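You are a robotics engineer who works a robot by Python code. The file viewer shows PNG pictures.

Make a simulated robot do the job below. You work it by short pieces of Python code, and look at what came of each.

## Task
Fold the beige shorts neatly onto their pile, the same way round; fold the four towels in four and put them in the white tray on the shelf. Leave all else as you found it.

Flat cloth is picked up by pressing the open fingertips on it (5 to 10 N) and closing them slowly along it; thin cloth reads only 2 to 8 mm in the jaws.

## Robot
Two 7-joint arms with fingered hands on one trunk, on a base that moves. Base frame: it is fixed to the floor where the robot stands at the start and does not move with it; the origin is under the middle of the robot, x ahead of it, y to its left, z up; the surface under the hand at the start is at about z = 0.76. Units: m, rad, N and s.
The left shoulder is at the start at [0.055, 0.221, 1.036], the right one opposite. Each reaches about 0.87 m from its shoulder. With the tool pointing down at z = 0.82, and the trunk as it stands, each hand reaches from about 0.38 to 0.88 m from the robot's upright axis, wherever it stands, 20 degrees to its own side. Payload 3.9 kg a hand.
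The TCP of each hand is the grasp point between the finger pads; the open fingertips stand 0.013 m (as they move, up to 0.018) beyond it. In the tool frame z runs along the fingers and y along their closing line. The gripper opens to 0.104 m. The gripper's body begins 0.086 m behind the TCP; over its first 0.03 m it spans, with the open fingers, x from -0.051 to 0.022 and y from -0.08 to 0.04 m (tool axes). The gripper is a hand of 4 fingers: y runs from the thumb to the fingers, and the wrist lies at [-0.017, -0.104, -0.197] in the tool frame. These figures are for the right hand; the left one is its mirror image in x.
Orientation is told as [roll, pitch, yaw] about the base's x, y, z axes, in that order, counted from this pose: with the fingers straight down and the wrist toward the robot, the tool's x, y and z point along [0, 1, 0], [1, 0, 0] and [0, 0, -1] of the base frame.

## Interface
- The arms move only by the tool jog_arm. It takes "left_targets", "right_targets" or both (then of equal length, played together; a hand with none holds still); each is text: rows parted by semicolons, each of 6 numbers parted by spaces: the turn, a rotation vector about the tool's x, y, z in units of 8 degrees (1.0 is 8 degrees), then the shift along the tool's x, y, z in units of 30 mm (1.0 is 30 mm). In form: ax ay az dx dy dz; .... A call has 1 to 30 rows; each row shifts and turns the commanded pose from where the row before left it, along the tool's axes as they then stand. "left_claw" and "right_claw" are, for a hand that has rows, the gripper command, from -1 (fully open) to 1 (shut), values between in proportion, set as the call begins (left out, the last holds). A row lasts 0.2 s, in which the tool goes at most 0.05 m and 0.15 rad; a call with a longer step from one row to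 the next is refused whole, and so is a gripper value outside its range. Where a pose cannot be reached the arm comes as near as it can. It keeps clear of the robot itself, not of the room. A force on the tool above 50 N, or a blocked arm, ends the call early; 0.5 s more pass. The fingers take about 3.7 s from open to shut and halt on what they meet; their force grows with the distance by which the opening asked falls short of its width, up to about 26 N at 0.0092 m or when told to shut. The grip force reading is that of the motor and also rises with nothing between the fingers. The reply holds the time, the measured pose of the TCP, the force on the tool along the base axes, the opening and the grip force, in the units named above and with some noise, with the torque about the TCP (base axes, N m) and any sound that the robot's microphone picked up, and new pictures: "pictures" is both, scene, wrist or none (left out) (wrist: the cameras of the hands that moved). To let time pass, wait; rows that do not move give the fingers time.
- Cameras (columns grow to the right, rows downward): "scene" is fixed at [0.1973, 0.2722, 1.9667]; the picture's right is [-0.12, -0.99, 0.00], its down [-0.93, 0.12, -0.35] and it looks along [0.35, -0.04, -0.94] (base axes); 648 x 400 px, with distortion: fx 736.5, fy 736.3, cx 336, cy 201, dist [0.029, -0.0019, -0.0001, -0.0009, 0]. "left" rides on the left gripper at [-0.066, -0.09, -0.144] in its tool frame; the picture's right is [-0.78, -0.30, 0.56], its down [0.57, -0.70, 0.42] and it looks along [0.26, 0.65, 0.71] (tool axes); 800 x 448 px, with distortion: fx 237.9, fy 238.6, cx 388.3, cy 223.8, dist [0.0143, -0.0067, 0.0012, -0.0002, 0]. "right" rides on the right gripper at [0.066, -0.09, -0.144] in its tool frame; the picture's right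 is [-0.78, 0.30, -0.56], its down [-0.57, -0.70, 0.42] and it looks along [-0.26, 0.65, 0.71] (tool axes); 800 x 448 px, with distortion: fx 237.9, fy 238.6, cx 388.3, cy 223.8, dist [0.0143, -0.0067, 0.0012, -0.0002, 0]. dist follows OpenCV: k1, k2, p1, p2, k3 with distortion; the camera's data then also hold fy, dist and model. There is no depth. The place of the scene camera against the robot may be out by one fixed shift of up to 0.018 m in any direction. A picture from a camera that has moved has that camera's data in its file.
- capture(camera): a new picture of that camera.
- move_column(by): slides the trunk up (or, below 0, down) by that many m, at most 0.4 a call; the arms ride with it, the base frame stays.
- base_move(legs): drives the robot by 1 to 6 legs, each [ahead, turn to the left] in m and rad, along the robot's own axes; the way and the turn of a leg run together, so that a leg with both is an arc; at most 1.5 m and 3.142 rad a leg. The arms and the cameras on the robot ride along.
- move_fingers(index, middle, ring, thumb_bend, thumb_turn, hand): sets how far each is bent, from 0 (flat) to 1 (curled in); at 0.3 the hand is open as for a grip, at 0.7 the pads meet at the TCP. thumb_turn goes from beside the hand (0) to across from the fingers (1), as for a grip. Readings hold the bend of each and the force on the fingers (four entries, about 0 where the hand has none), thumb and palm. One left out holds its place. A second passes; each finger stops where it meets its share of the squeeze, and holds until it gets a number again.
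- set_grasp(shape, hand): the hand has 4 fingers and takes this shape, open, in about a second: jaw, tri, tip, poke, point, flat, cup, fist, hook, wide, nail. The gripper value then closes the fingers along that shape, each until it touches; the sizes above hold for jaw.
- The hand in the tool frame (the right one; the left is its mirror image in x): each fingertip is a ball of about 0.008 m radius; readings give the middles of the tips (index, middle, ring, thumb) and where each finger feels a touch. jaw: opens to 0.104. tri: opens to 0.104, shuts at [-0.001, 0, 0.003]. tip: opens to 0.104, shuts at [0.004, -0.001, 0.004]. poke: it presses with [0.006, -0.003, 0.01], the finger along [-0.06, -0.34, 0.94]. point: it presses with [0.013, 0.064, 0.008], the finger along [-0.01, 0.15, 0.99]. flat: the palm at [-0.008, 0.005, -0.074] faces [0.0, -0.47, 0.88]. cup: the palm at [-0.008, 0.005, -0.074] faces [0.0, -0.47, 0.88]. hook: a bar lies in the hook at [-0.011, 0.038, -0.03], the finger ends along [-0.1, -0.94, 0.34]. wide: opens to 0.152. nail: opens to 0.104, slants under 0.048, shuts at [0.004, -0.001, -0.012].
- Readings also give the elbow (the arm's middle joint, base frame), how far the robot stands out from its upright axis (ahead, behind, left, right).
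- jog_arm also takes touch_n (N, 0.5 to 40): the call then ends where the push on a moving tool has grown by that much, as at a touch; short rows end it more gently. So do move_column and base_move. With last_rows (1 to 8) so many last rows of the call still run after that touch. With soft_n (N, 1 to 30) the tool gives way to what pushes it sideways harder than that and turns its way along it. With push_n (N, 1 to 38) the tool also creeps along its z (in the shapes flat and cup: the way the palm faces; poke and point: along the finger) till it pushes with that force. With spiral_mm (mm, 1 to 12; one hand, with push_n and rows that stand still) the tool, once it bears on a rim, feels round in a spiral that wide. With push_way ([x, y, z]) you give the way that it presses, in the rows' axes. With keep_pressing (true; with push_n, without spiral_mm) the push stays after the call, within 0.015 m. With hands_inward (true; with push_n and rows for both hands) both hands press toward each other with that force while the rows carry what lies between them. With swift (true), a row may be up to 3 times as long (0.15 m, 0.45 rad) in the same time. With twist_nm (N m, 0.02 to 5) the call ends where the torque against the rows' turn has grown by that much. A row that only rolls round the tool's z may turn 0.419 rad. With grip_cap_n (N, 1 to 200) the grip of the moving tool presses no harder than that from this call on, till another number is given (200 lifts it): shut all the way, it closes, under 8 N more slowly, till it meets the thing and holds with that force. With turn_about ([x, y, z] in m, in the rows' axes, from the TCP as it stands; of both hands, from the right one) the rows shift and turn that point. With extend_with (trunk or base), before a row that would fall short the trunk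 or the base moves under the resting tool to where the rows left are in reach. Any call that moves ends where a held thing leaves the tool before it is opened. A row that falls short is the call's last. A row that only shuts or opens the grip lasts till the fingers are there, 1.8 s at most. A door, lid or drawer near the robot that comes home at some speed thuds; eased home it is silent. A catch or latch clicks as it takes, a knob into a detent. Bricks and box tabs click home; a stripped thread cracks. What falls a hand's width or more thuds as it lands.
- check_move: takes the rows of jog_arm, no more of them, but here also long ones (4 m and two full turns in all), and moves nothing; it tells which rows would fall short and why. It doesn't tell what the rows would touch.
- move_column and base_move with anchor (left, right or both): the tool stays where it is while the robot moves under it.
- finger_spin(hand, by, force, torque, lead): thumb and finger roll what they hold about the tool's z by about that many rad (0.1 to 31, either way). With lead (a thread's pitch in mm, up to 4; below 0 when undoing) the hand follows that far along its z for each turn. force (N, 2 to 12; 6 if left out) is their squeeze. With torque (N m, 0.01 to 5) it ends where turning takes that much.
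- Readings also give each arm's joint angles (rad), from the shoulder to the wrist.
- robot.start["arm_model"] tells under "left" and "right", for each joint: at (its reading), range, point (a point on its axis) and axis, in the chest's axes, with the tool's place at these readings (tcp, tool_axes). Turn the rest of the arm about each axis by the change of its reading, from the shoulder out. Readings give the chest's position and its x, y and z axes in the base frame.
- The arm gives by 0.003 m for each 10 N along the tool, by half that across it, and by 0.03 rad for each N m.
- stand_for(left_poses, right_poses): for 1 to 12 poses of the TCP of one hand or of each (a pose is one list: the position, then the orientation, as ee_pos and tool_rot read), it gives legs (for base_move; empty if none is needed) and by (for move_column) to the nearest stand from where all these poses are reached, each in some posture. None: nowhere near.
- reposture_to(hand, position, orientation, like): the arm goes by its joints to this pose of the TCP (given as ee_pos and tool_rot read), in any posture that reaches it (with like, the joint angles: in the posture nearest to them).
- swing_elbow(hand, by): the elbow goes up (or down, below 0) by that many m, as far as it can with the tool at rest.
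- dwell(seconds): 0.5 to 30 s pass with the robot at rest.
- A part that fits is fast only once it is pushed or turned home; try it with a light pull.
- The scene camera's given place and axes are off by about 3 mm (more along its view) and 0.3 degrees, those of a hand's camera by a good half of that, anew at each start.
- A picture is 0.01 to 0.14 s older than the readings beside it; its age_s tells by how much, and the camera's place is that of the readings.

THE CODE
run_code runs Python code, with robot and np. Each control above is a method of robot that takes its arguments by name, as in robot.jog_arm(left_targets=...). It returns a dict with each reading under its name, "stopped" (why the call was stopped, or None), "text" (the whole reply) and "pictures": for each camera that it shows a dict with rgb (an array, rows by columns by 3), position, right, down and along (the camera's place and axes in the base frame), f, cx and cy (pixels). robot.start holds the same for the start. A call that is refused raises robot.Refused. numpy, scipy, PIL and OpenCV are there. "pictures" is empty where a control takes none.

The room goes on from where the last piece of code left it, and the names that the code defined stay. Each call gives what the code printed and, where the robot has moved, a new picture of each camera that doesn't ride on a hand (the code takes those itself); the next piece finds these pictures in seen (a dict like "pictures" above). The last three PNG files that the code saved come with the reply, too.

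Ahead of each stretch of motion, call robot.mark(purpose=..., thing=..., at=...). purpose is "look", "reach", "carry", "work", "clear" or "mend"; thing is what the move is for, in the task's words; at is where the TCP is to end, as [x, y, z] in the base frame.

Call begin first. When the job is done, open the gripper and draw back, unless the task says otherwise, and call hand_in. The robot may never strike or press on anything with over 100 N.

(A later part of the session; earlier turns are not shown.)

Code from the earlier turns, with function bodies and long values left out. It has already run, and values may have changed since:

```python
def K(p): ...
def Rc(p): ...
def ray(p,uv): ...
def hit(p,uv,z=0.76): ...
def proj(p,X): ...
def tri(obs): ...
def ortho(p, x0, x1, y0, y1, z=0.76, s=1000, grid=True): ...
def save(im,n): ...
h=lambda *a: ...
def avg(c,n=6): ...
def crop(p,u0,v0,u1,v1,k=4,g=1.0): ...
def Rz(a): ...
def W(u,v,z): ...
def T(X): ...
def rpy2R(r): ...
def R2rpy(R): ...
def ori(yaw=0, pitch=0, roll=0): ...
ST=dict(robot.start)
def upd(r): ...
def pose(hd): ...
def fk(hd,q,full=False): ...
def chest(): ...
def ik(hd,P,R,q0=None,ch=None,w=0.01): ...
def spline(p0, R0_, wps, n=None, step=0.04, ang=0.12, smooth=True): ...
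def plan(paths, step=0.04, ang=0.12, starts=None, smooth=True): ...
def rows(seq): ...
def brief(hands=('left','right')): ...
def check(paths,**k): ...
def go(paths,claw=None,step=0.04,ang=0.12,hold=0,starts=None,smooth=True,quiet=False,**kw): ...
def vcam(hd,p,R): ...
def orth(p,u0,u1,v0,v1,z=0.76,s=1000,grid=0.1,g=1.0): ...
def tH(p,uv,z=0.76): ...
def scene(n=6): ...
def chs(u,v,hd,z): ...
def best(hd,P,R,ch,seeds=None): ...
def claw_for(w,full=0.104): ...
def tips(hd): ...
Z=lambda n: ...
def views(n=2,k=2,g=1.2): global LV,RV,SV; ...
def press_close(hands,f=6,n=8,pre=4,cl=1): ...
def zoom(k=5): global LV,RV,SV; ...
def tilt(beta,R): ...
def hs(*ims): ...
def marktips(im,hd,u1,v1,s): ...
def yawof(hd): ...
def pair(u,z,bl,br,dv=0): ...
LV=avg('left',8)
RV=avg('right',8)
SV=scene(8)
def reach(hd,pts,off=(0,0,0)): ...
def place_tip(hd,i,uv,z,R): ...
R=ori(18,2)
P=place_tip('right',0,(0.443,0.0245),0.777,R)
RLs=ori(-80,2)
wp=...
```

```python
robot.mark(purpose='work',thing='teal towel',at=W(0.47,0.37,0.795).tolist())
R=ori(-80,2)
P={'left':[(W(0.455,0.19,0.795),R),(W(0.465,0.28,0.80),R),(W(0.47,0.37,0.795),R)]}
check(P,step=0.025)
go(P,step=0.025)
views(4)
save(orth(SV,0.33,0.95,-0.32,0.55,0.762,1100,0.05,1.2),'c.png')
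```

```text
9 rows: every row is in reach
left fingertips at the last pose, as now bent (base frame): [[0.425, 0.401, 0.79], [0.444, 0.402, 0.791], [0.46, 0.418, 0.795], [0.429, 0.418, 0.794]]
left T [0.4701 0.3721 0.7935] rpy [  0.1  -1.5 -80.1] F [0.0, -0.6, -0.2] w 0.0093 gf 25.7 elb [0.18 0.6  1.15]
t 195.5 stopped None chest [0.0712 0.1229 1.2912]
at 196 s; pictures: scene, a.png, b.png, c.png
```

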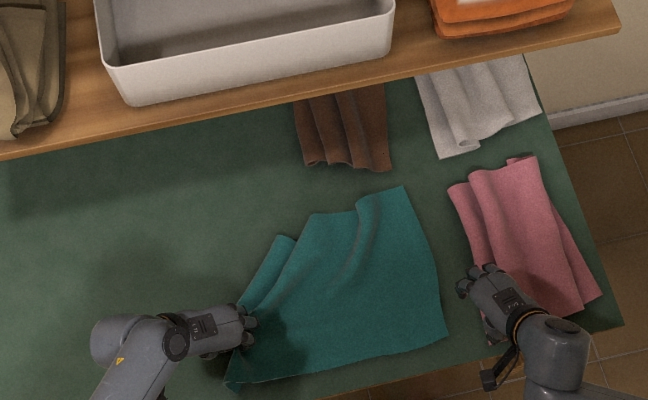

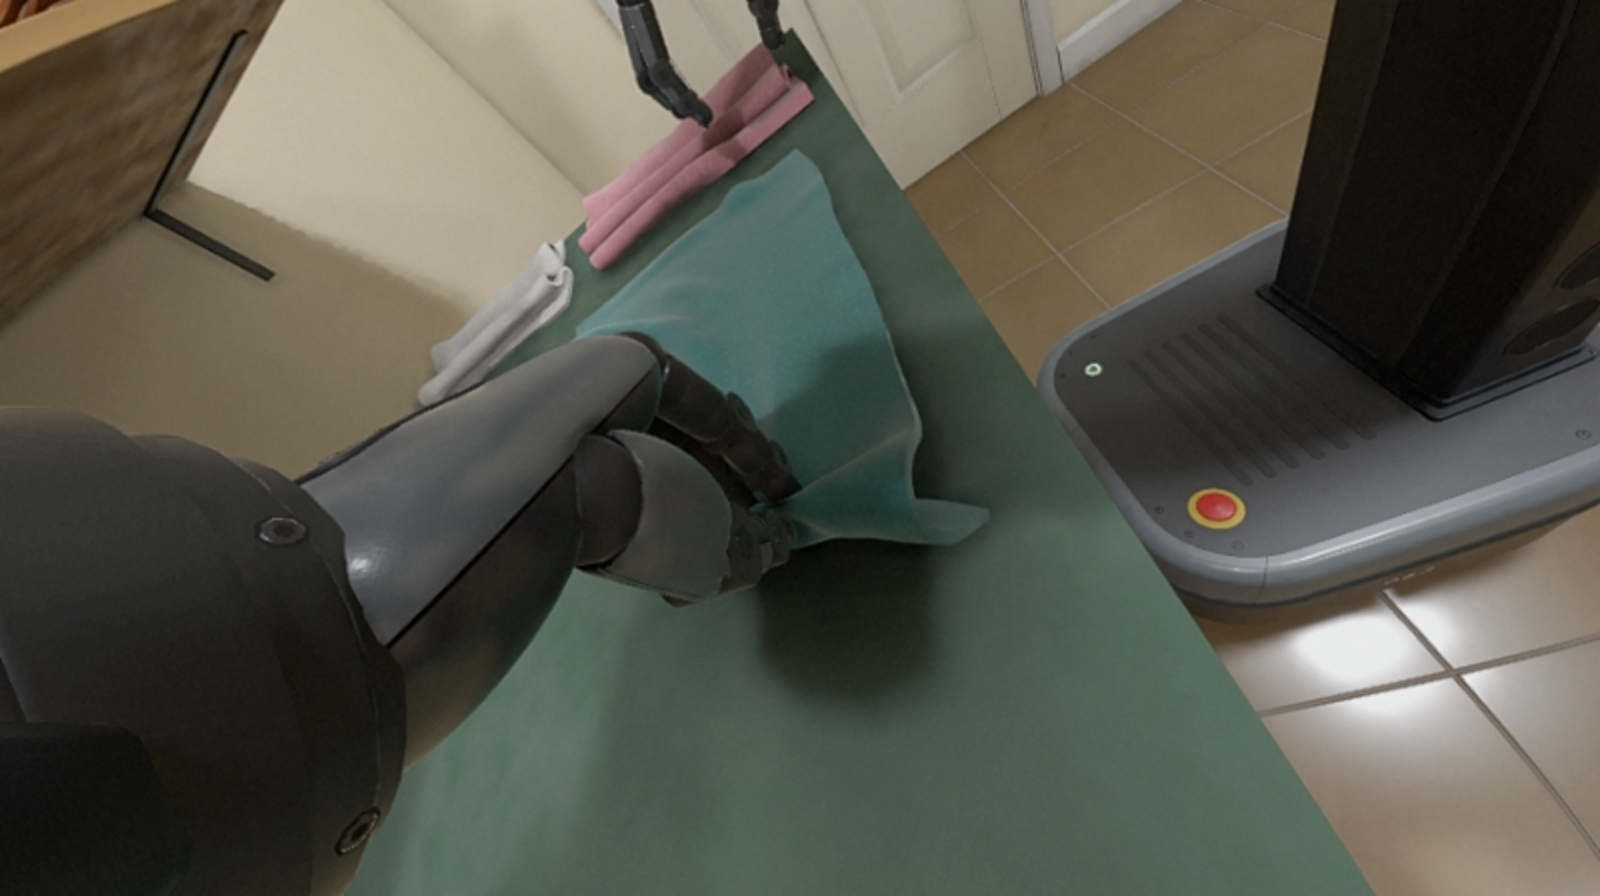

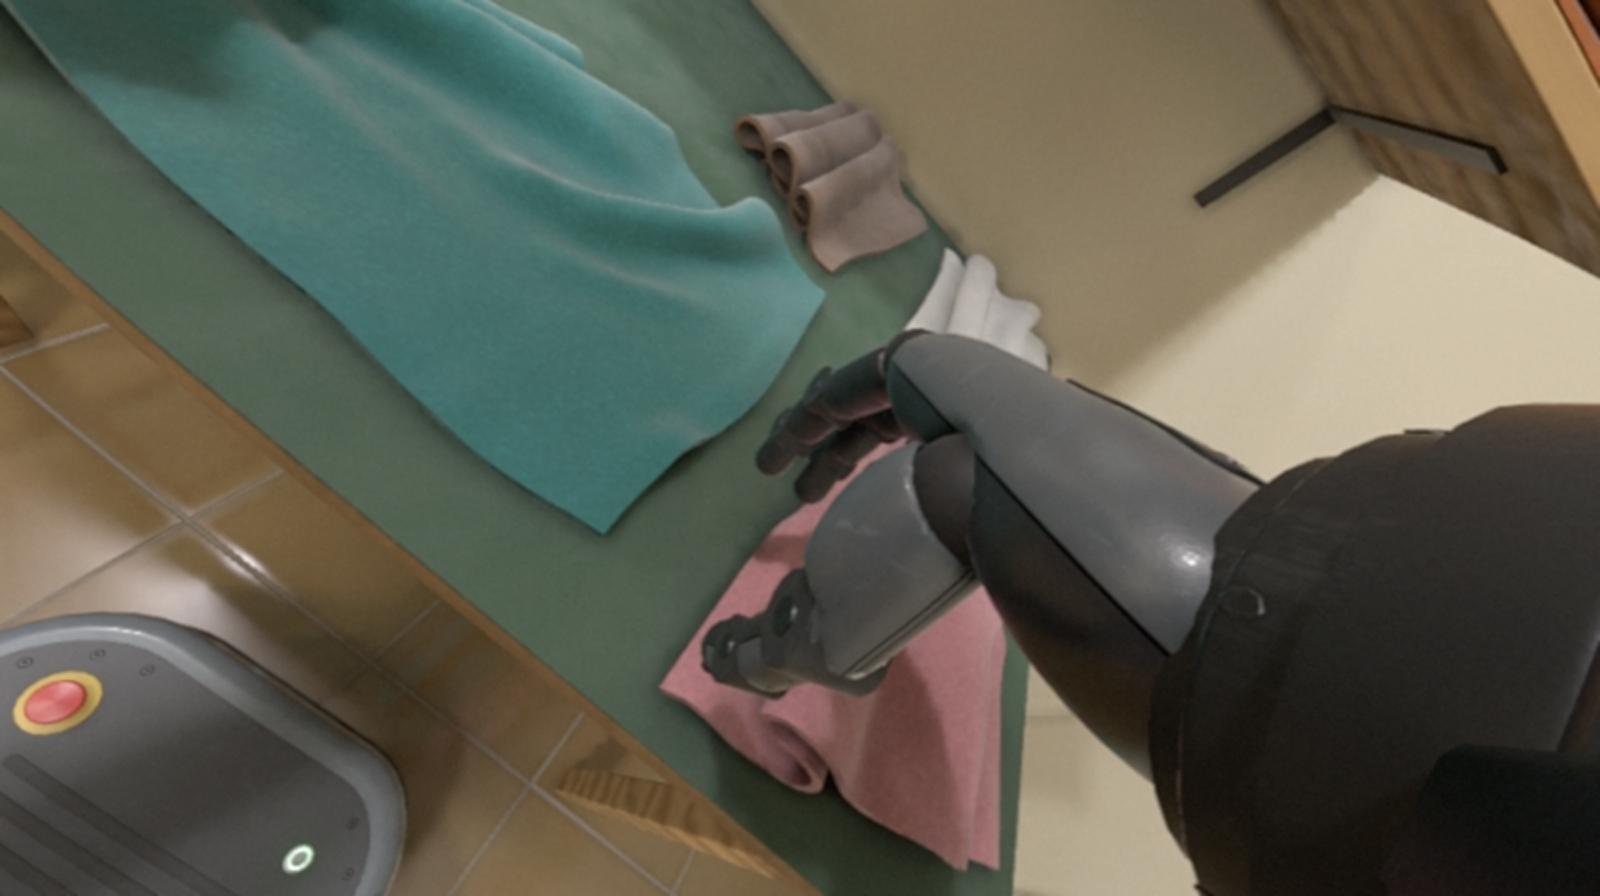

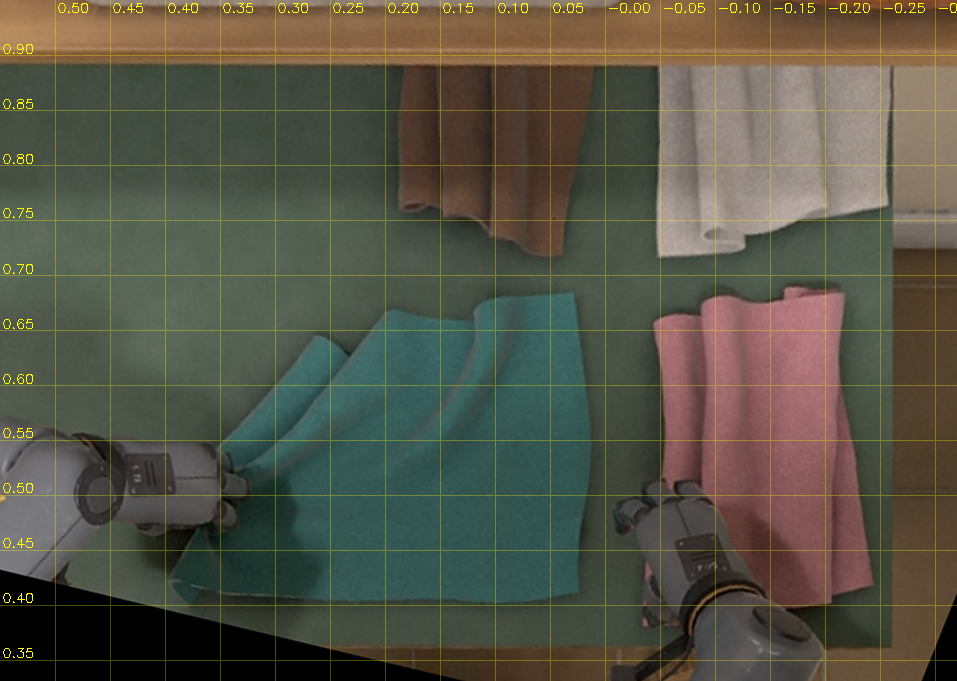

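```python
for uv in [(605,533),(500,470),(420,405),(300,290),(150,160),(680,458),(760,400),(825,292)]:
    print(uv,tH(RV,h(*uv),0.761).round(3))
for uv in [(797,150),(822,175),(870,290),(915,420),(915,495),(988,515),(950,543)]:
    print('L',uv,tH(LV,h(*uv),0.761).round(3))
print(ST['right_fingertips'],ST['left_fingertips'])
save(crop(SV,180,170,480,400,4,1.3),'c.png')
```

```text
(605, 533) [0.407 0.026 0.761]
(500, 470) [0.399 0.074 0.761]
(420, 405) [0.398 0.112 0.761]
(300, 290) [0.401 0.171 0.761]
(150, 160) [0.401 0.234 0.761]
(680, 458) [0.462 0.025 0.761]
(760, 400) [0.535 0.013 0.761]
(825, 292) [0.681 0.031 0.761]
L (797, 150) [0.413 0.031 0.761]
L (822, 175) [0.404 0.092 0.761]
L (870, 290) [0.407 0.233 0.761]
L (915, 420) [0.412 0.326 0.761]
L (915, 495) [0.424 0.359 0.761]
L (988, 515) [0.402 0.378 0.761]
L (950, 543) [0.418 0.383 0.761]
[[0.0097, 0.0382, 0.0046], [-0.0109, 0.0378, 0.004], [-0.0325, 0.0378, 0.0001], [-0.0003, -0.0393, 0.0035]] [[-0.0083, 0.0186, 0.0044], [0.0109, 0.0222, 0.0026], [0.0305, 0.0131, -0.0018], [0.0011, 0.0039, 0.0]]
at 196 s; pictures: c.png
```

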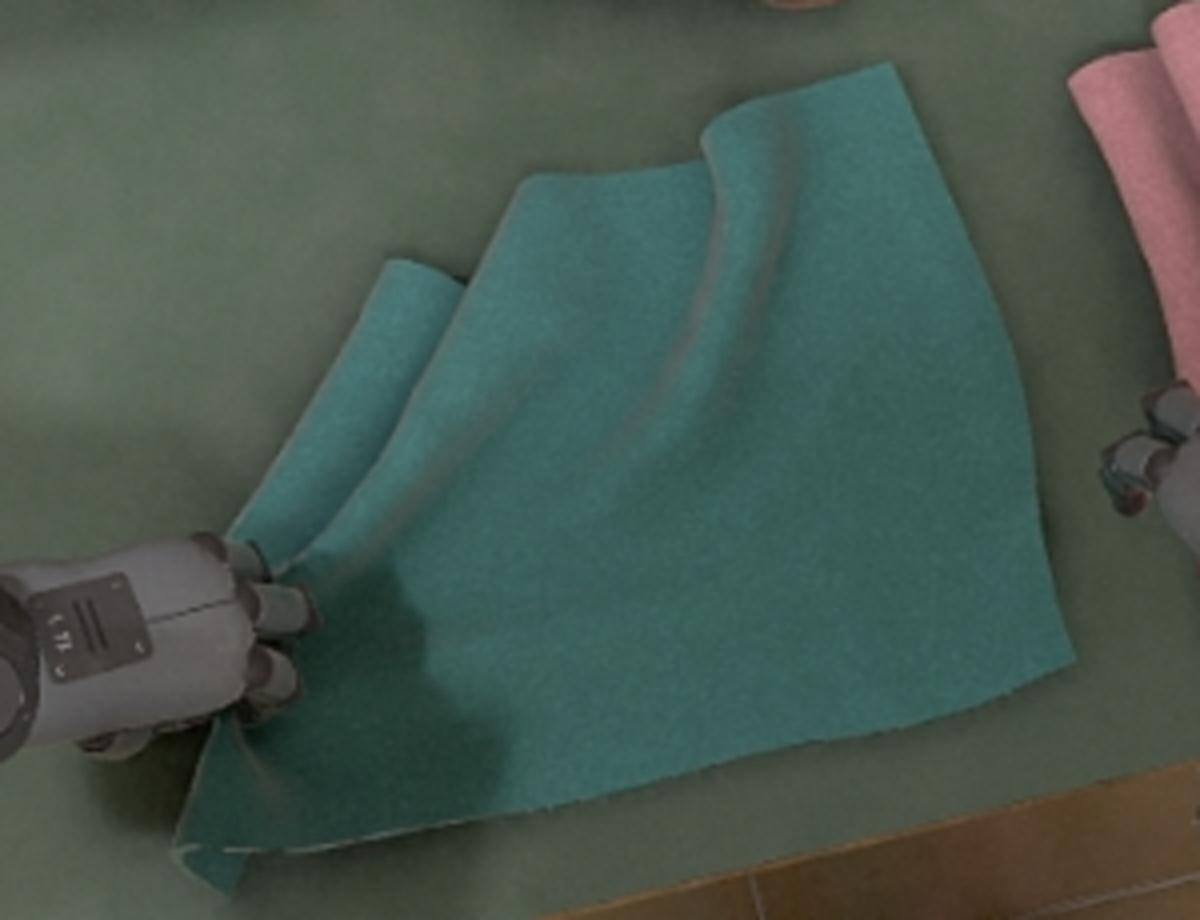

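```python
R=ori(10,3)
robot.mark(purpose='reach',thing='teal towel',at=W(0.429,0.058,0.772).tolist())
P={'right':[(W(0.426,0.035,0.81),R),(W(0.429,0.058,0.79),R),(W(0.429,0.058,0.777),R)]}
go(P,claw={'right':claw_for(0.05)},step=0.02)
print(tips('right').round(3))
press_close(['right'],f=6,n=6,pre=4)
zoom()
```

```text
right T [0.4281 0.057  0.7772] rpy [ 0.1 -3.  10.2] F [0.8, -0.3, -0.3] w 0.0499 gf 0.1 elb [ 0.11 -0.24  1.04]
t 197.8 stopped None chest [0.0714 0.1229 1.2911]
[[0.459 0.073 0.775]
 [0.462 0.052 0.775]
 [0.467 0.031 0.779]
 [0.394 0.051 0.773]]
right T [0.4287 0.0578 0.7726] rpy [ 0.2 -2.8 10.2] F [-0.4, -0.8, 6.2] w 0.0505 gf 0.0 elb [ 0.11 -0.24  1.04]
t 199.1 stopped None chest [0.0706 0.1227 1.2908]
right T [0.4297 0.0585 0.7742] rpy [ 0.1 -3.2 10.3] F [0.9, 0.5, 5.8] w 0.0 gf 26.0 elb [ 0.11 -0.24  1.04]
t 202.9 stopped None chest [0.0709 0.1227 1.2908]
right [[0.429, 0.066, 0.771], [0.433, 0.048, 0.769], [0.435, 0.03, 0.774], [0.412, 0.056, 0.771]]
at 203 s; pictures: scene, a.png, b.png
```

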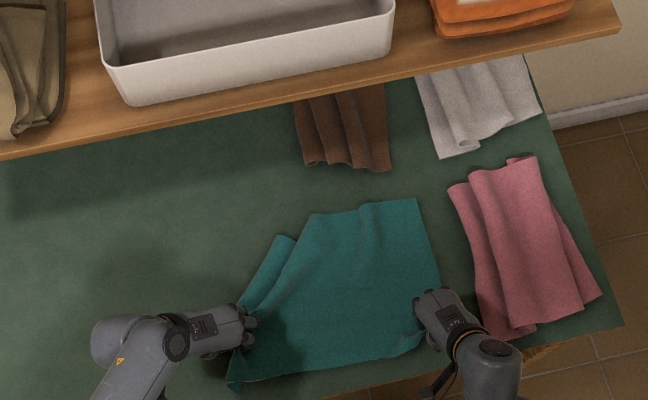

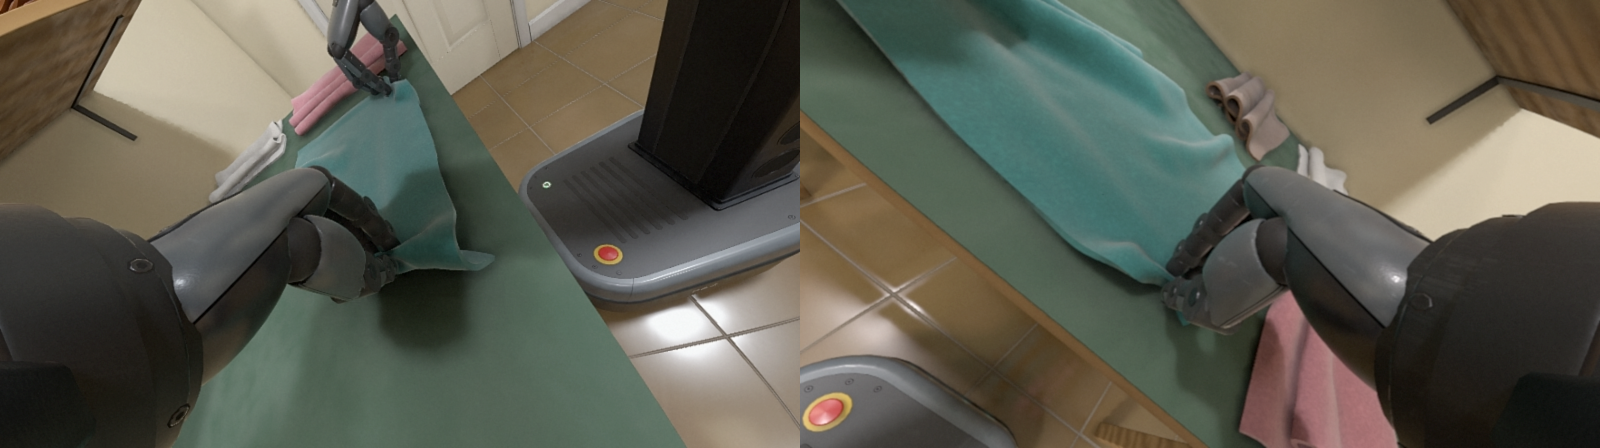

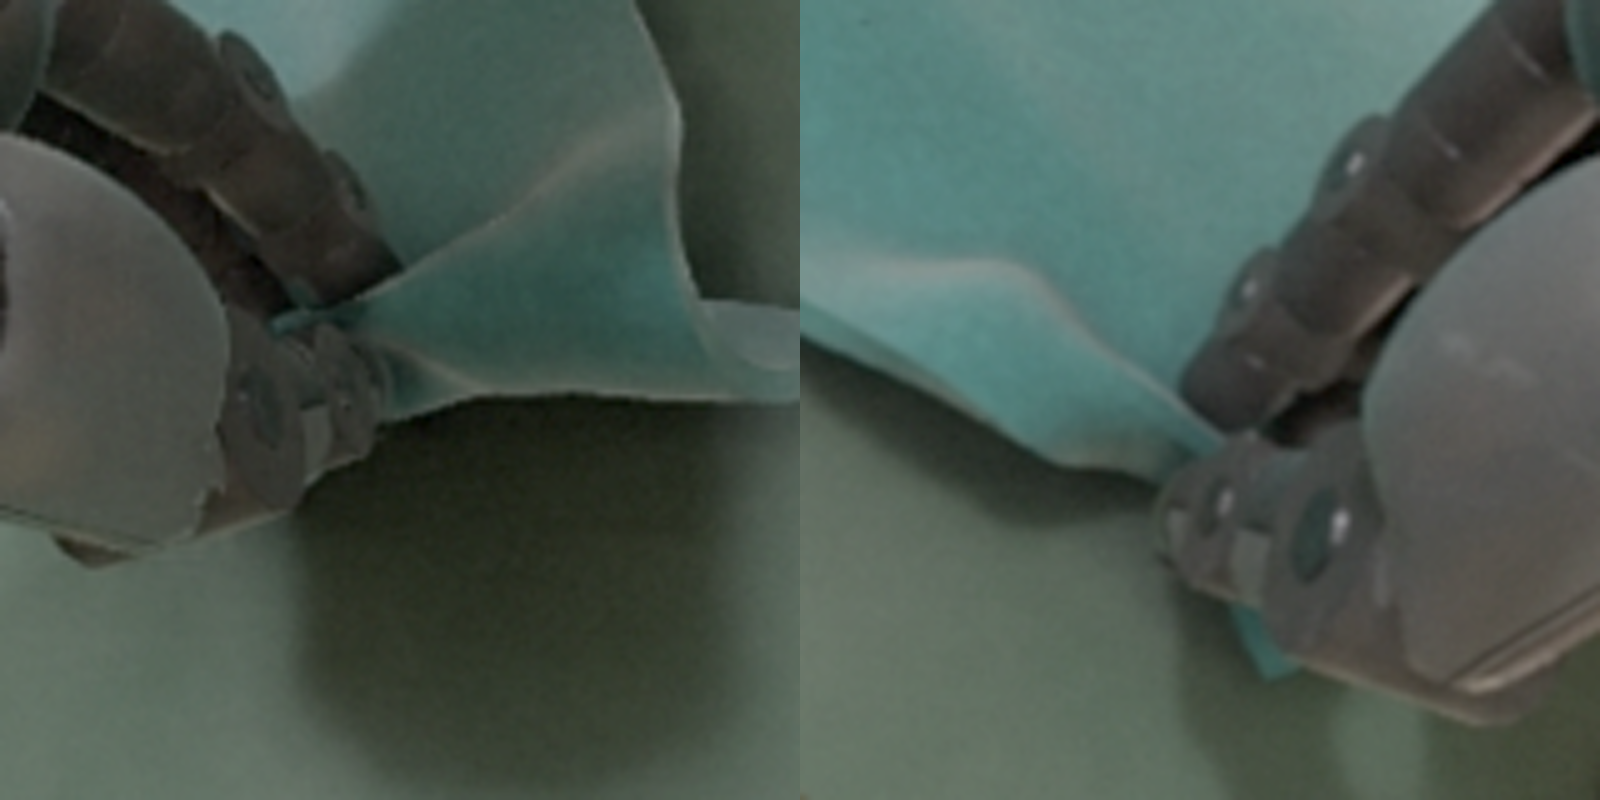

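```python
RR=ori(10,3)
robot.mark(purpose='work',thing='teal towel',at=W(0.45,-0.03,0.84).tolist())
go({'right':[(W(0.435,0.05,0.795),RR),(W(0.44,0.02,0.805),RR)],'left':[(W(0.47,0.362,0.79),ori(-80,2)),(W(0.47,0.332,0.783),ori(-80,2))]},step=0.02)
upd(robot.jog_arm(left_targets=Z(4),left_claw=claw_for(0.05)))
go({'right':[(W(0.44,0.02,0.807),RR),(W(0.445,-0.01,0.825),RR),(W(0.45,-0.04,0.845),RR)],'left':[(W(0.47,0.335,0.82),ori(-75,2)),(W(0.455,0.335,0.85),ori(-45,2)),(W(0.435,0.335,0.845),ori(-12,3))]},step=0.03,ang=0.14)
views(4)
save(orth(SV,0.33,0.95,-0.32,0.55,0.762,1100,0.05,1.2),'c.png')
```

```text
right T [0.439  0.0196 0.8017] rpy [-0.1 -2.6  9.8] F [0.5, 1.0, -0.7] w 0.0 gf 26.4 elb [ 0.1  -0.27  1.06]
left T [0.4704 0.3331 0.7834] rpy [ -0.1  -1.9 -80.1] F [-0.4, -0.3, -0.4] w 0.0093 gf 26.2 elb [0.18 0.59 1.13]
t 204.1 stopped None chest [0.0713 0.1234 1.2909]
right T [ 0.4498 -0.0405  0.8444] rpy [ 0.2 -3.2  9.8] F [0.5, 0.6, -0.1] w 0.0 gf 26.5 elb [ 0.1  -0.32  1.1 ]
left T [0.4348 0.3354 0.8448] rpy [ -0.5  -3.  -11.8] F [-0.2, -0.1, -0.3] w 0.0505 gf 0.0 elb [-0.    0.49  1.07]
t 208.4 stopped None chest [0.0709 0.1223 1.2913]
at 209 s; pictures: scene, a.png, b.png, c.png
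```

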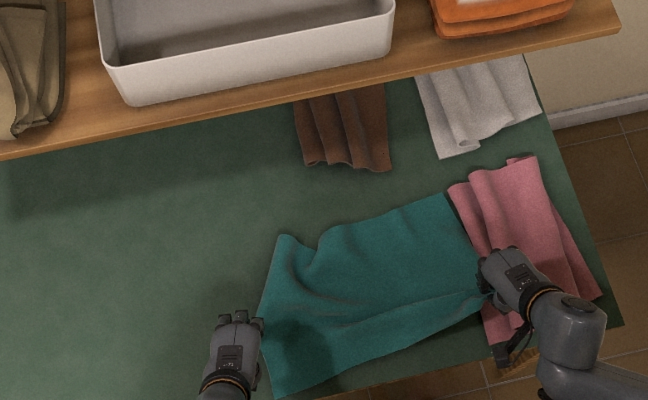

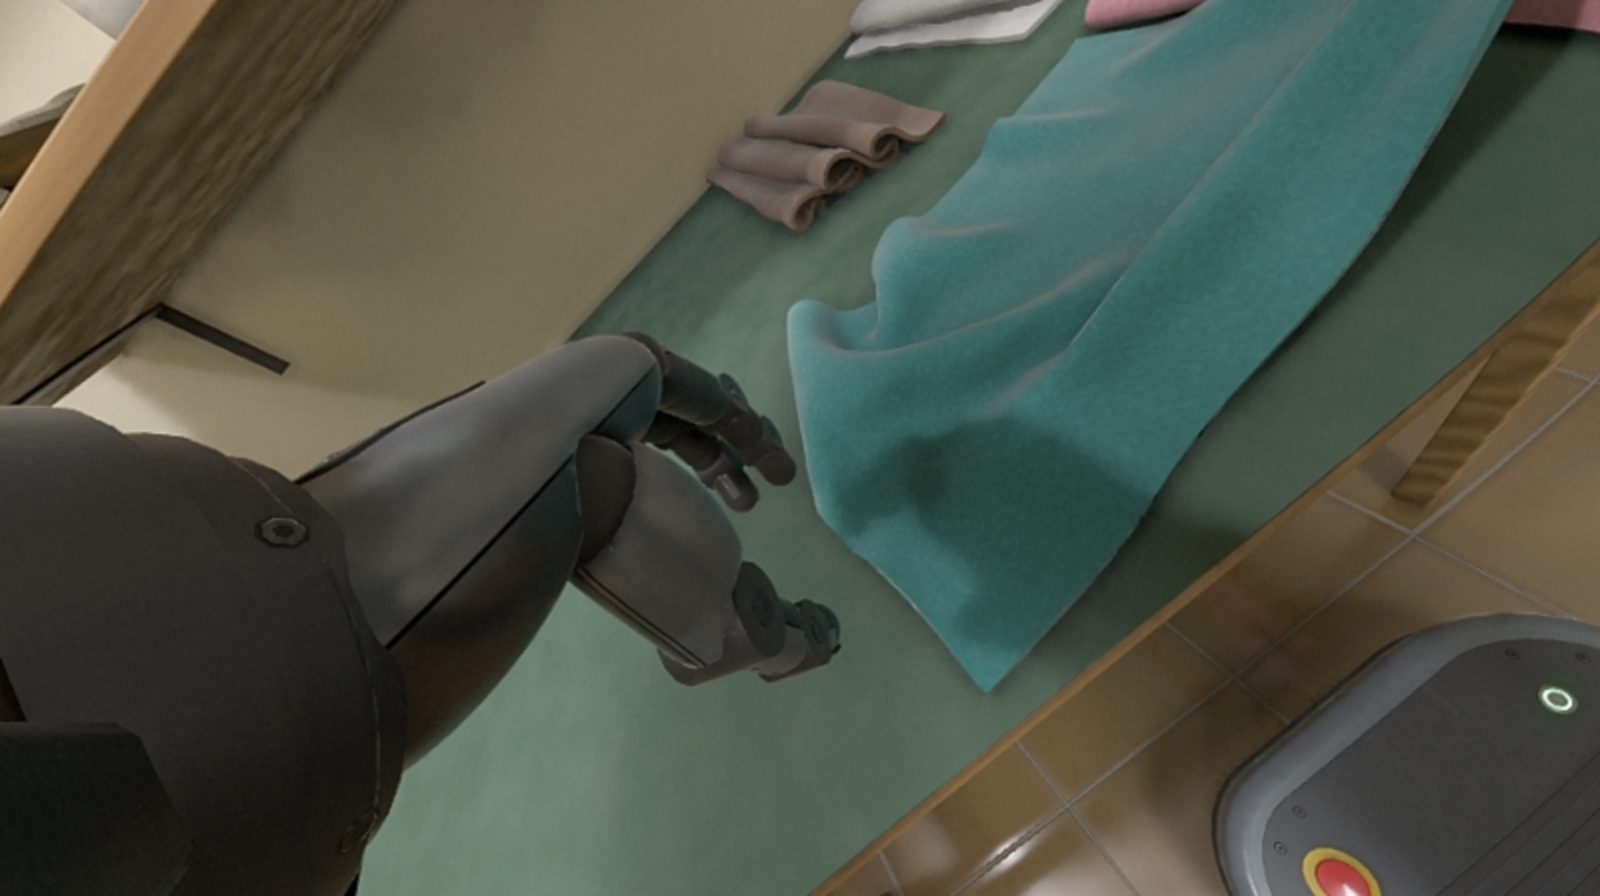

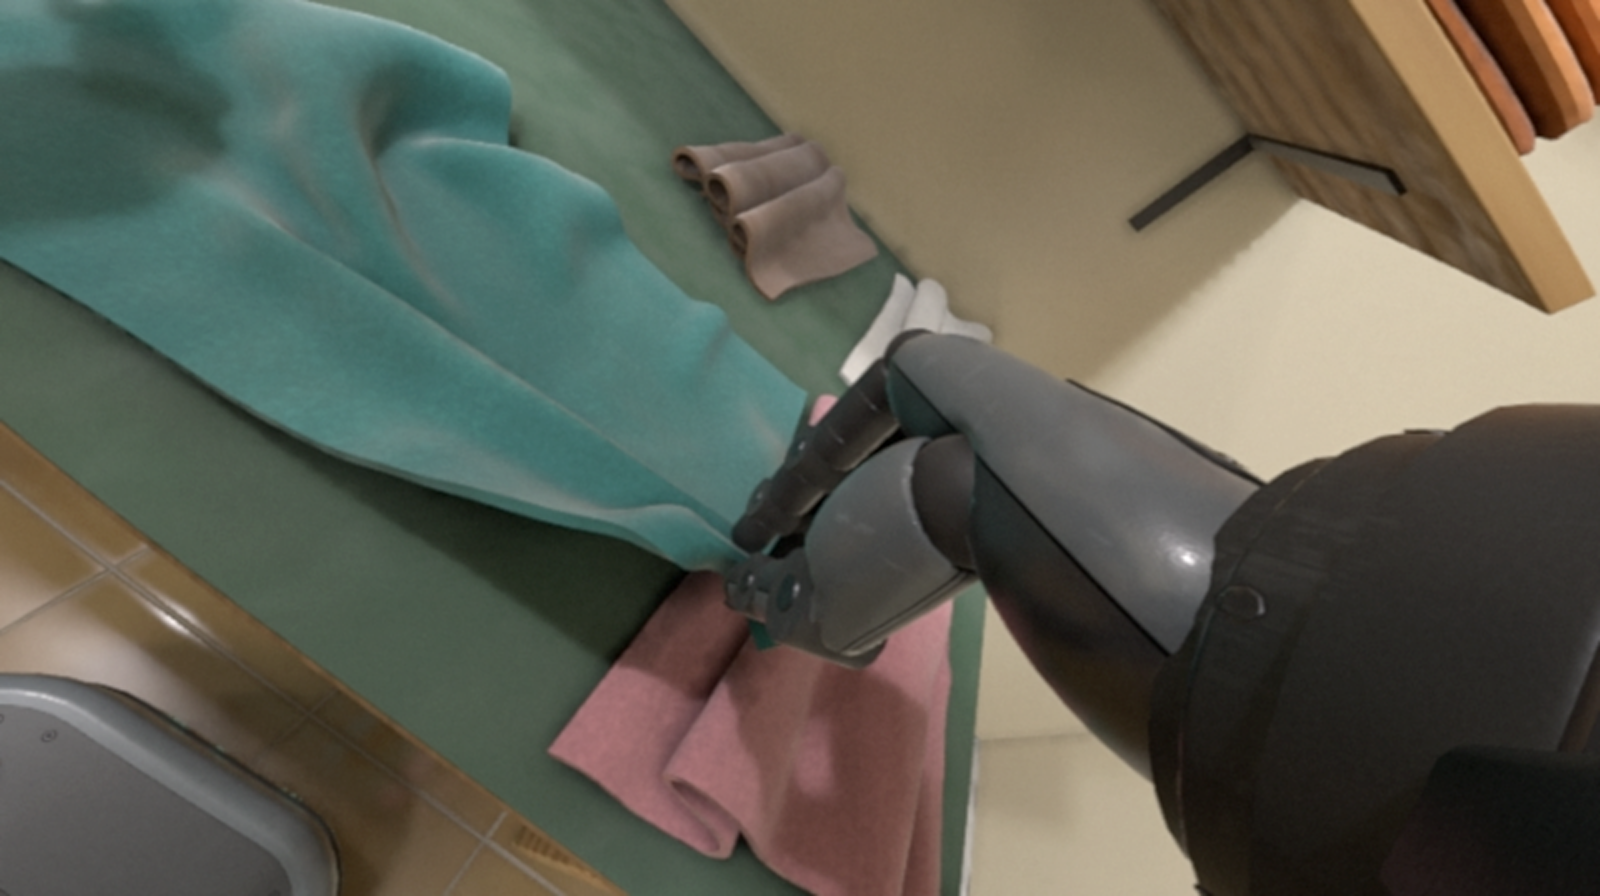

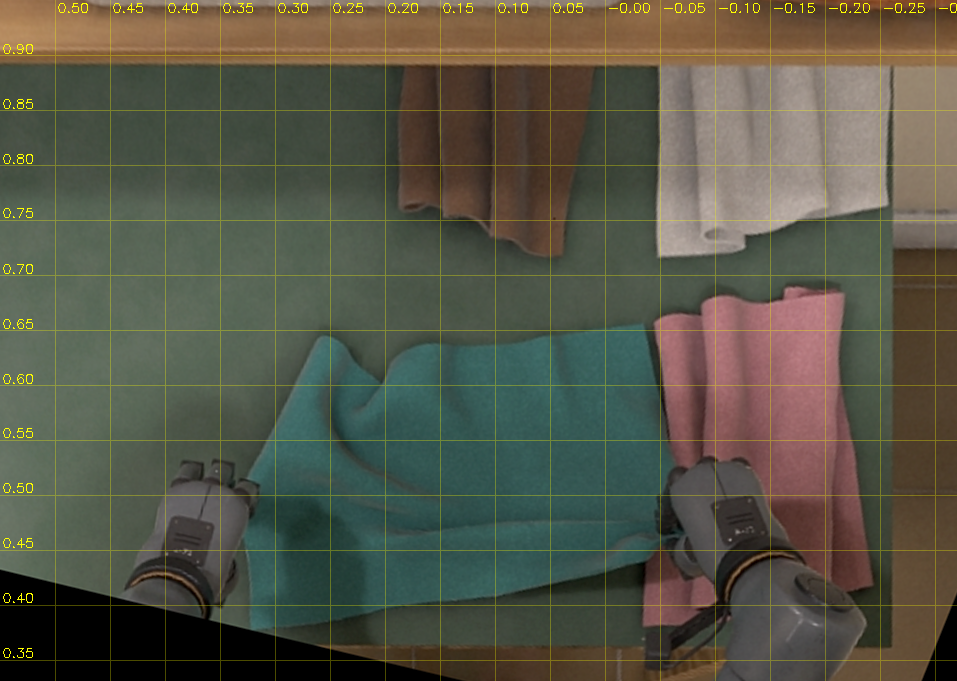

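```python
for uv in [(988,692),(1040,635),(1140,520),(1205,430),(915,610),(825,520),(1020,735),(1200,585),(1400,425)]:
    print('L',uv,tH(LV,h(*uv),0.761).round(3))
for yaw in [5,0,-5]:
    R=ori(yaw,3)
    P={'left':[(W(0.415,0.305,0.81),R),(W(0.408,0.297,0.79),R),(W(0.408,0.297,0.772),R)]}
    check(P,step=0.02)
```

```text
L (988, 692) [0.376 0.323 0.761]
L (1040, 635) [0.379 0.292 0.761]
L (1140, 520) [0.387 0.233 0.761]
L (1205, 430) [0.396 0.189 0.761]
L (915, 610) [0.419 0.325 0.761]
L (825, 520) [0.491 0.333 0.761]
L (1020, 735) [0.359 0.323 0.761]
L (1200, 585) [0.359 0.24  0.761]
L (1400, 425) [0.358 0.158 0.761]
5 rows: every row is in reach
left fingertips at the last pose, as now bent (base frame): [[0.408, 0.337, 0.77], [0.404, 0.357, 0.77], [0.4, 0.378, 0.774], [0.34, 0.334, 0.767]]
5 rows: every row is in reach
left fingertips at the last pose, as now bent (base frame): [[0.407, 0.334, 0.77], [0.405, 0.355, 0.77], [0.403, 0.375, 0.774], [0.34, 0.337, 0.767]]
5 rows: every row is in reach
left fingertips at the last pose, as now bent (base frame): [[0.407, 0.331, 0.77], [0.406, 0.352, 0.77], [0.406, 0.373, 0.774], [0.34, 0.339, 0.767]]
at 209 s; pictures: scene
```

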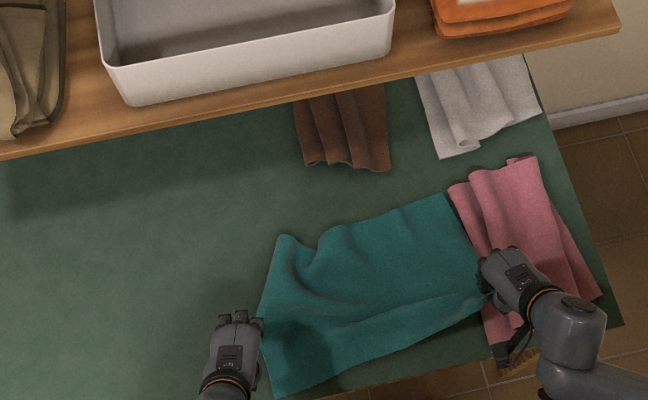

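```python
R=ori(0,3)
robot.mark(purpose='reach',thing='teal towel',at=W(0.405,0.295,0.772).tolist())
P={'left':[(W(0.412,0.303,0.81),R),(W(0.405,0.295,0.79),R),(W(0.405,0.295,0.777),R)]}
go(P,step=0.02)
print(tips('left').round(3))
press_close(['left'],f=6,n=6,pre=4)
zoom()
```

```text
left T [0.4047 0.295  0.7767] rpy [ 0.4 -3.  -0. ] F [-0.3, 0.4, -0.7] w 0.0505 gf 0.0 elb [-0.03  0.39  1.05]
t 210.2 stopped None chest [0.0711 0.1227 1.2913]
[[0.437 0.285 0.775]
 [0.438 0.307 0.774]
 [0.437 0.327 0.778]
 [0.371 0.296 0.772]]
left T [0.4053 0.295  0.7712] rpy [ 0.4 -3.  -0. ] F [-1.2, 0.4, 5.7] w 0.0505 gf 0.1 elb [-0.03  0.39  1.05]
t 211.1 stopped None chest [0.0703 0.1224 1.2914]
left T [0.4064 0.2949 0.771 ] rpy [ 0.4 -3.2 -0. ] F [-0.1, 0.7, 5.6] w 0.0 gf 25.6 elb [-0.03  0.39  1.05]
t 214.9 stopped None chest [0.0705 0.1225 1.2912]
left [[0.406, 0.288, 0.768], [0.404, 0.307, 0.768], [0.406, 0.324, 0.771], [0.389, 0.295, 0.768]]
at 215 s; pictures: scene, a.png, b.png
```

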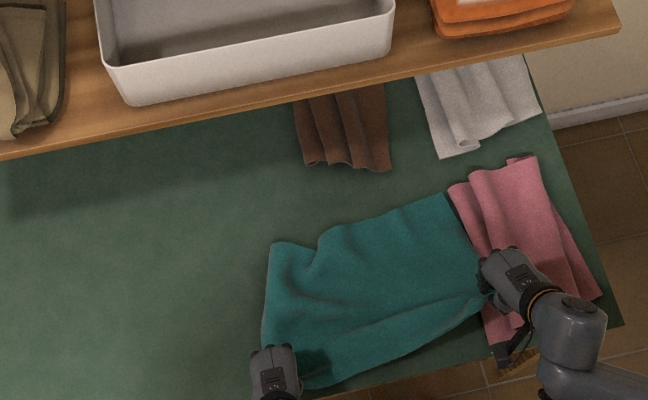

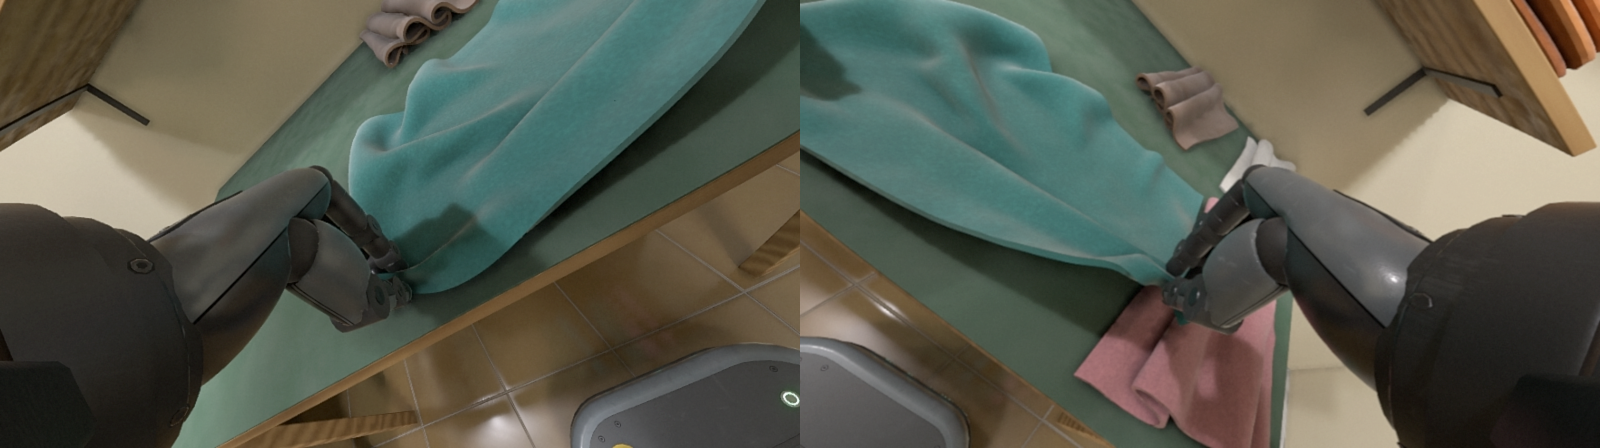

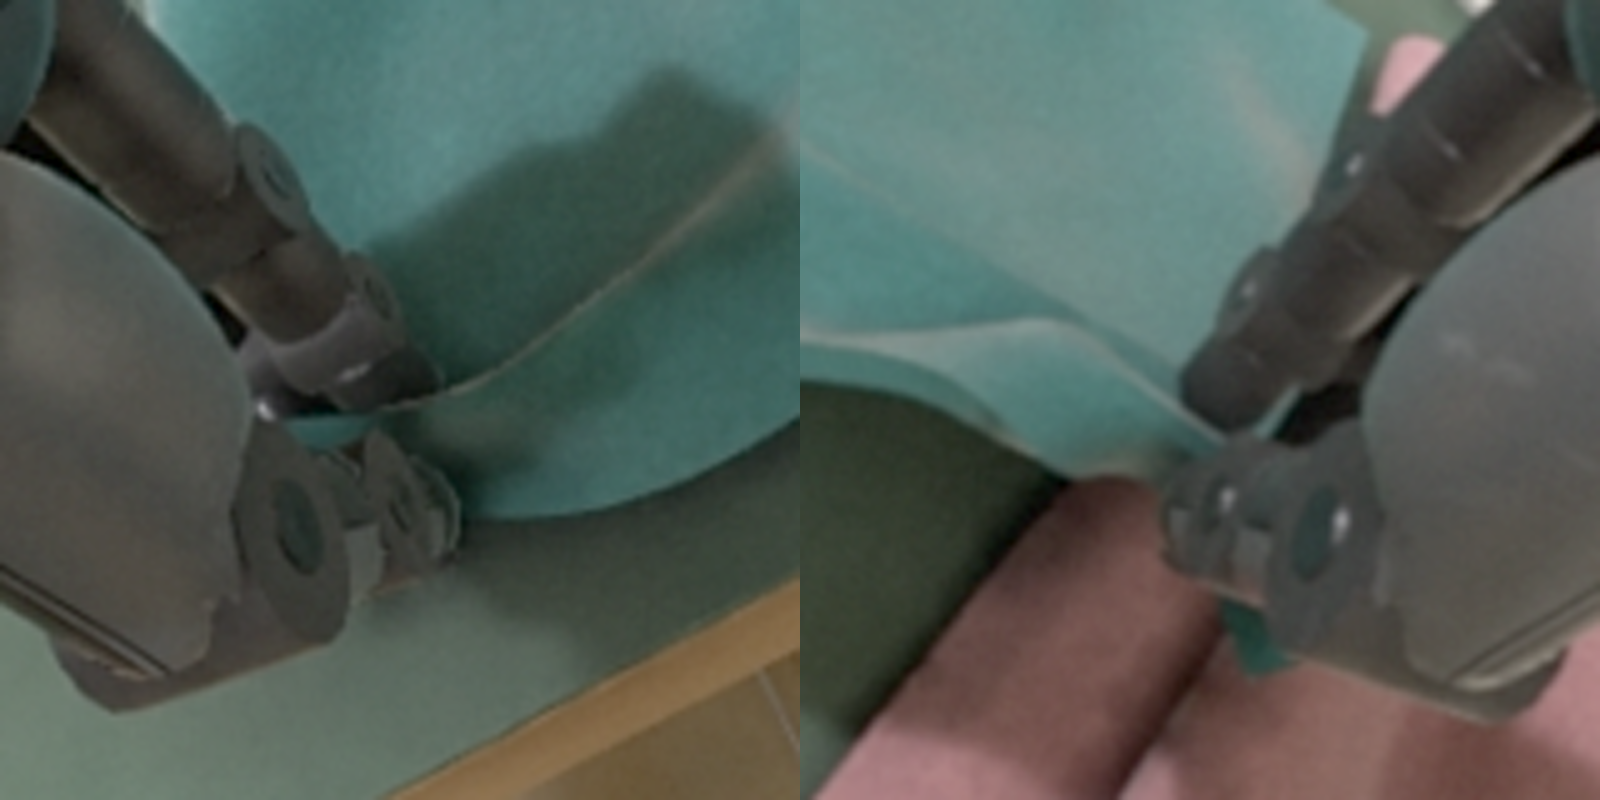

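```python
def both(u,z,vc,wd,pitch=3,yl=0,yr=0,du=0):
    return (W(u+du,vc+wd/2,z),ori(yl,pitch)),(W(u-du,vc-wd/2,z),ori(yr,pitch))
def pair(L):
    return {'left':[a for a,b in L],'right':[b for a,b in L]}
for u in [0.46,0.48,0.50]:
  for pt in [3,15]:
    L=[((W(0.425,0.31,0.84),ori(0,3)),(W(0.46,-0.03,0.87),ori(8,3))),both(0.48,0.94,0.18,0.35,pt,0,5),both(u,1.03,0.215,0.352,pt,0,5)]
    print(u,pt);check(pair(L))
```

```text
0.46 3
8 rows: left hand would fall short: row 8 (row 8: the arm would meet the robot's body; short by 0.039 m and 0.0 rad; another posture of the arm reaches the last pose; with extend_with the robot looks for a place from which the rows are in reach)
left fingertips at the last pose, as now bent (base frame): [[0.415, 0.433, 1.024], [0.412, 0.45, 1.023], [0.412, 0.469, 1.026], [0.397, 0.438, 1.024]]
right fingertips at the last pose, as now bent (base frame): [[0.453, 0.096, 1.027], [0.456, 0.078, 1.025], [0.459, 0.06, 1.03], [0.435, 0.086, 1.027]]
0.46 15
8 rows: left hand would fall short: row 8 (row 8: joint 3, 4 at its end (1 is at the shoulder); short by 0.04 m and 0.017 rad; the last pose is in reach with the trunk moved by 0.05 m; with extend_with the robot looks for a place from which the rows are in reach)
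right hand would fall short: row 8 (row 8: the arm would meet the robot's body; short by 0.027 m and 0.0 rad; the last pose is in reach with the trunk moved by 0.05 m; with extend_with the robot looks for a place from which the rows are in reach)
left fingertips at the last pose, as now bent (base frame): [[0.416, 0.433, 1.024], [0.412, 0.451, 1.023], [0.411, 0.469, 1.026], [0.398, 0.438, 1.02]]
right fingertips at the last pose, as now bent (base frame): [[0.453, 0.096, 1.027], [0.457, 0.078, 1.025], [0.459, 0.06, 1.03], [0.436, 0.086, 1.023]]
0.48 3
8 rows: left hand would fall short: row 8 (row 8: the arm would meet the robot's body; short by 0.021 m and 0.0 rad; another posture of the arm reaches the last pose; with extend_with the robot looks for a place from which the rows are in reach)
left fingertips at the last pose, as now bent (base frame): [[0.435, 0.435, 1.023], [0.431, 0.452, 1.023], [0.431, 0.471, 1.026], [0.416, 0.44, 1.023]]
right fingertips at the last pose, as now bent (base frame): [[0.473, 0.098, 1.027], [0.476, 0.08, 1.025], [0.478, 0.062, 1.03], [0.455, 0.088, 1.027]]
0.48 15
8 rows: left hand would fall short: row 8 (row 8: joint 3, 4 at its end (1 is at the shoulder); short by 0.029 m and 0.017 rad; another posture of the arm reaches the last pose; with extend_with the robot looks for a place from which the rows are in reach)
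left fingertips at the last pose, as now bent (base frame): [[0.436, 0.435, 1.023], [0.432, 0.453, 1.023], [0.431, 0.471, 1.026], [0.417, 0.44, 1.02]]
right fingertips at the last pose, as now bent (base frame): [[0.473, 0.098, 1.027], [0.477, 0.081, 1.025], [0.478, 0.062, 1.03], [0.456, 0.089, 1.023]]
0.5 3
8 rows: every row is in reach
left fingertips at the last pose, as now bent (base frame): [[0.455, 0.437, 1.023], [0.451, 0.455, 1.023], [0.451, 0.473, 1.026], [0.436, 0.442, 1.024]]
right fingertips at the last pose, as now bent (base frame): [[0.493, 0.1, 1.027], [0.496, 0.082, 1.025], [0.498, 0.065, 1.03], [0.475, 0.09, 1.027]]
0.5 15
8 rows: left hand would fall short: row 8 (row 8: joint 3, 4 at its end (1 is at the shoulder); short by 0.013 m and 0.017 rad; another posture of the arm reaches the last pose; with extend_with the robot looks for a place from which the rows are in reach)
left fingertips at the last pose, as now bent (base frame): [[0.456, 0.437, 1.024], [0.452, 0.455, 1.023], [0.451, 0.473, 1.026], [0.438, 0.442, 1.02]]
right fingertips at the last pose, as now bent (base frame): [[0.493, 0.1, 1.027], [0.497, 0.083, 1.025], [0.498, 0.065, 1.03], [0.476, 0.091, 1.023]]
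at 215 s; pictures: scene
```

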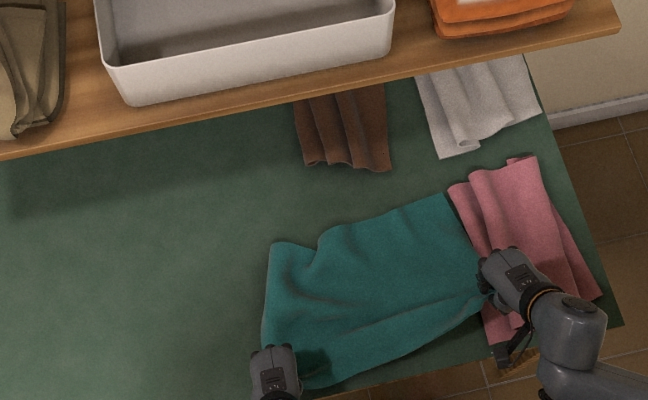

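```python
L=[((W(0.425,0.31,0.84),ori(0,3)),(W(0.46,-0.03,0.87),ori(8,3))),both(0.485,0.94,0.18,0.35,3,-2,5),both(0.50,1.035,0.215,0.352,3,-3,3)]
robot.mark(purpose='work',thing='teal towel',at=L[-1][0][0].tolist())
check(pair(L),step=0.03)
go(pair(L),step=0.03)
views(4)
save(crop(SV,100,120,560,400,3,1.3),'c.png')
```

```text
11 rows: every row is in reach
left fingertips at the last pose, as now bent (base frame): [[0.455, 0.437, 1.028], [0.452, 0.455, 1.028], [0.453, 0.473, 1.031], [0.436, 0.443, 1.029]]
right fingertips at the last pose, as now bent (base frame): [[0.493, 0.1, 1.032], [0.496, 0.082, 1.03], [0.497, 0.064, 1.035], [0.475, 0.091, 1.032]]
left T [0.5003 0.3908 1.031 ] rpy [ 0.  -2.9 -3.3] F [0.0, -1.6, -1.1] w 0.0 gf 26.5 elb [0.12 0.38 1.  ]
right T [0.5002 0.0382 1.0347] rpy [-0.1 -2.9  3.4] F [-0.3, 1.6, -0.1] w 0.0 gf 25.6 elb [ 0.24 -0.25  1.06]
t 217.6 stopped None chest [0.072  0.1213 1.2911]
at 219 s; pictures: scene, a.png, b.png, c.png
```

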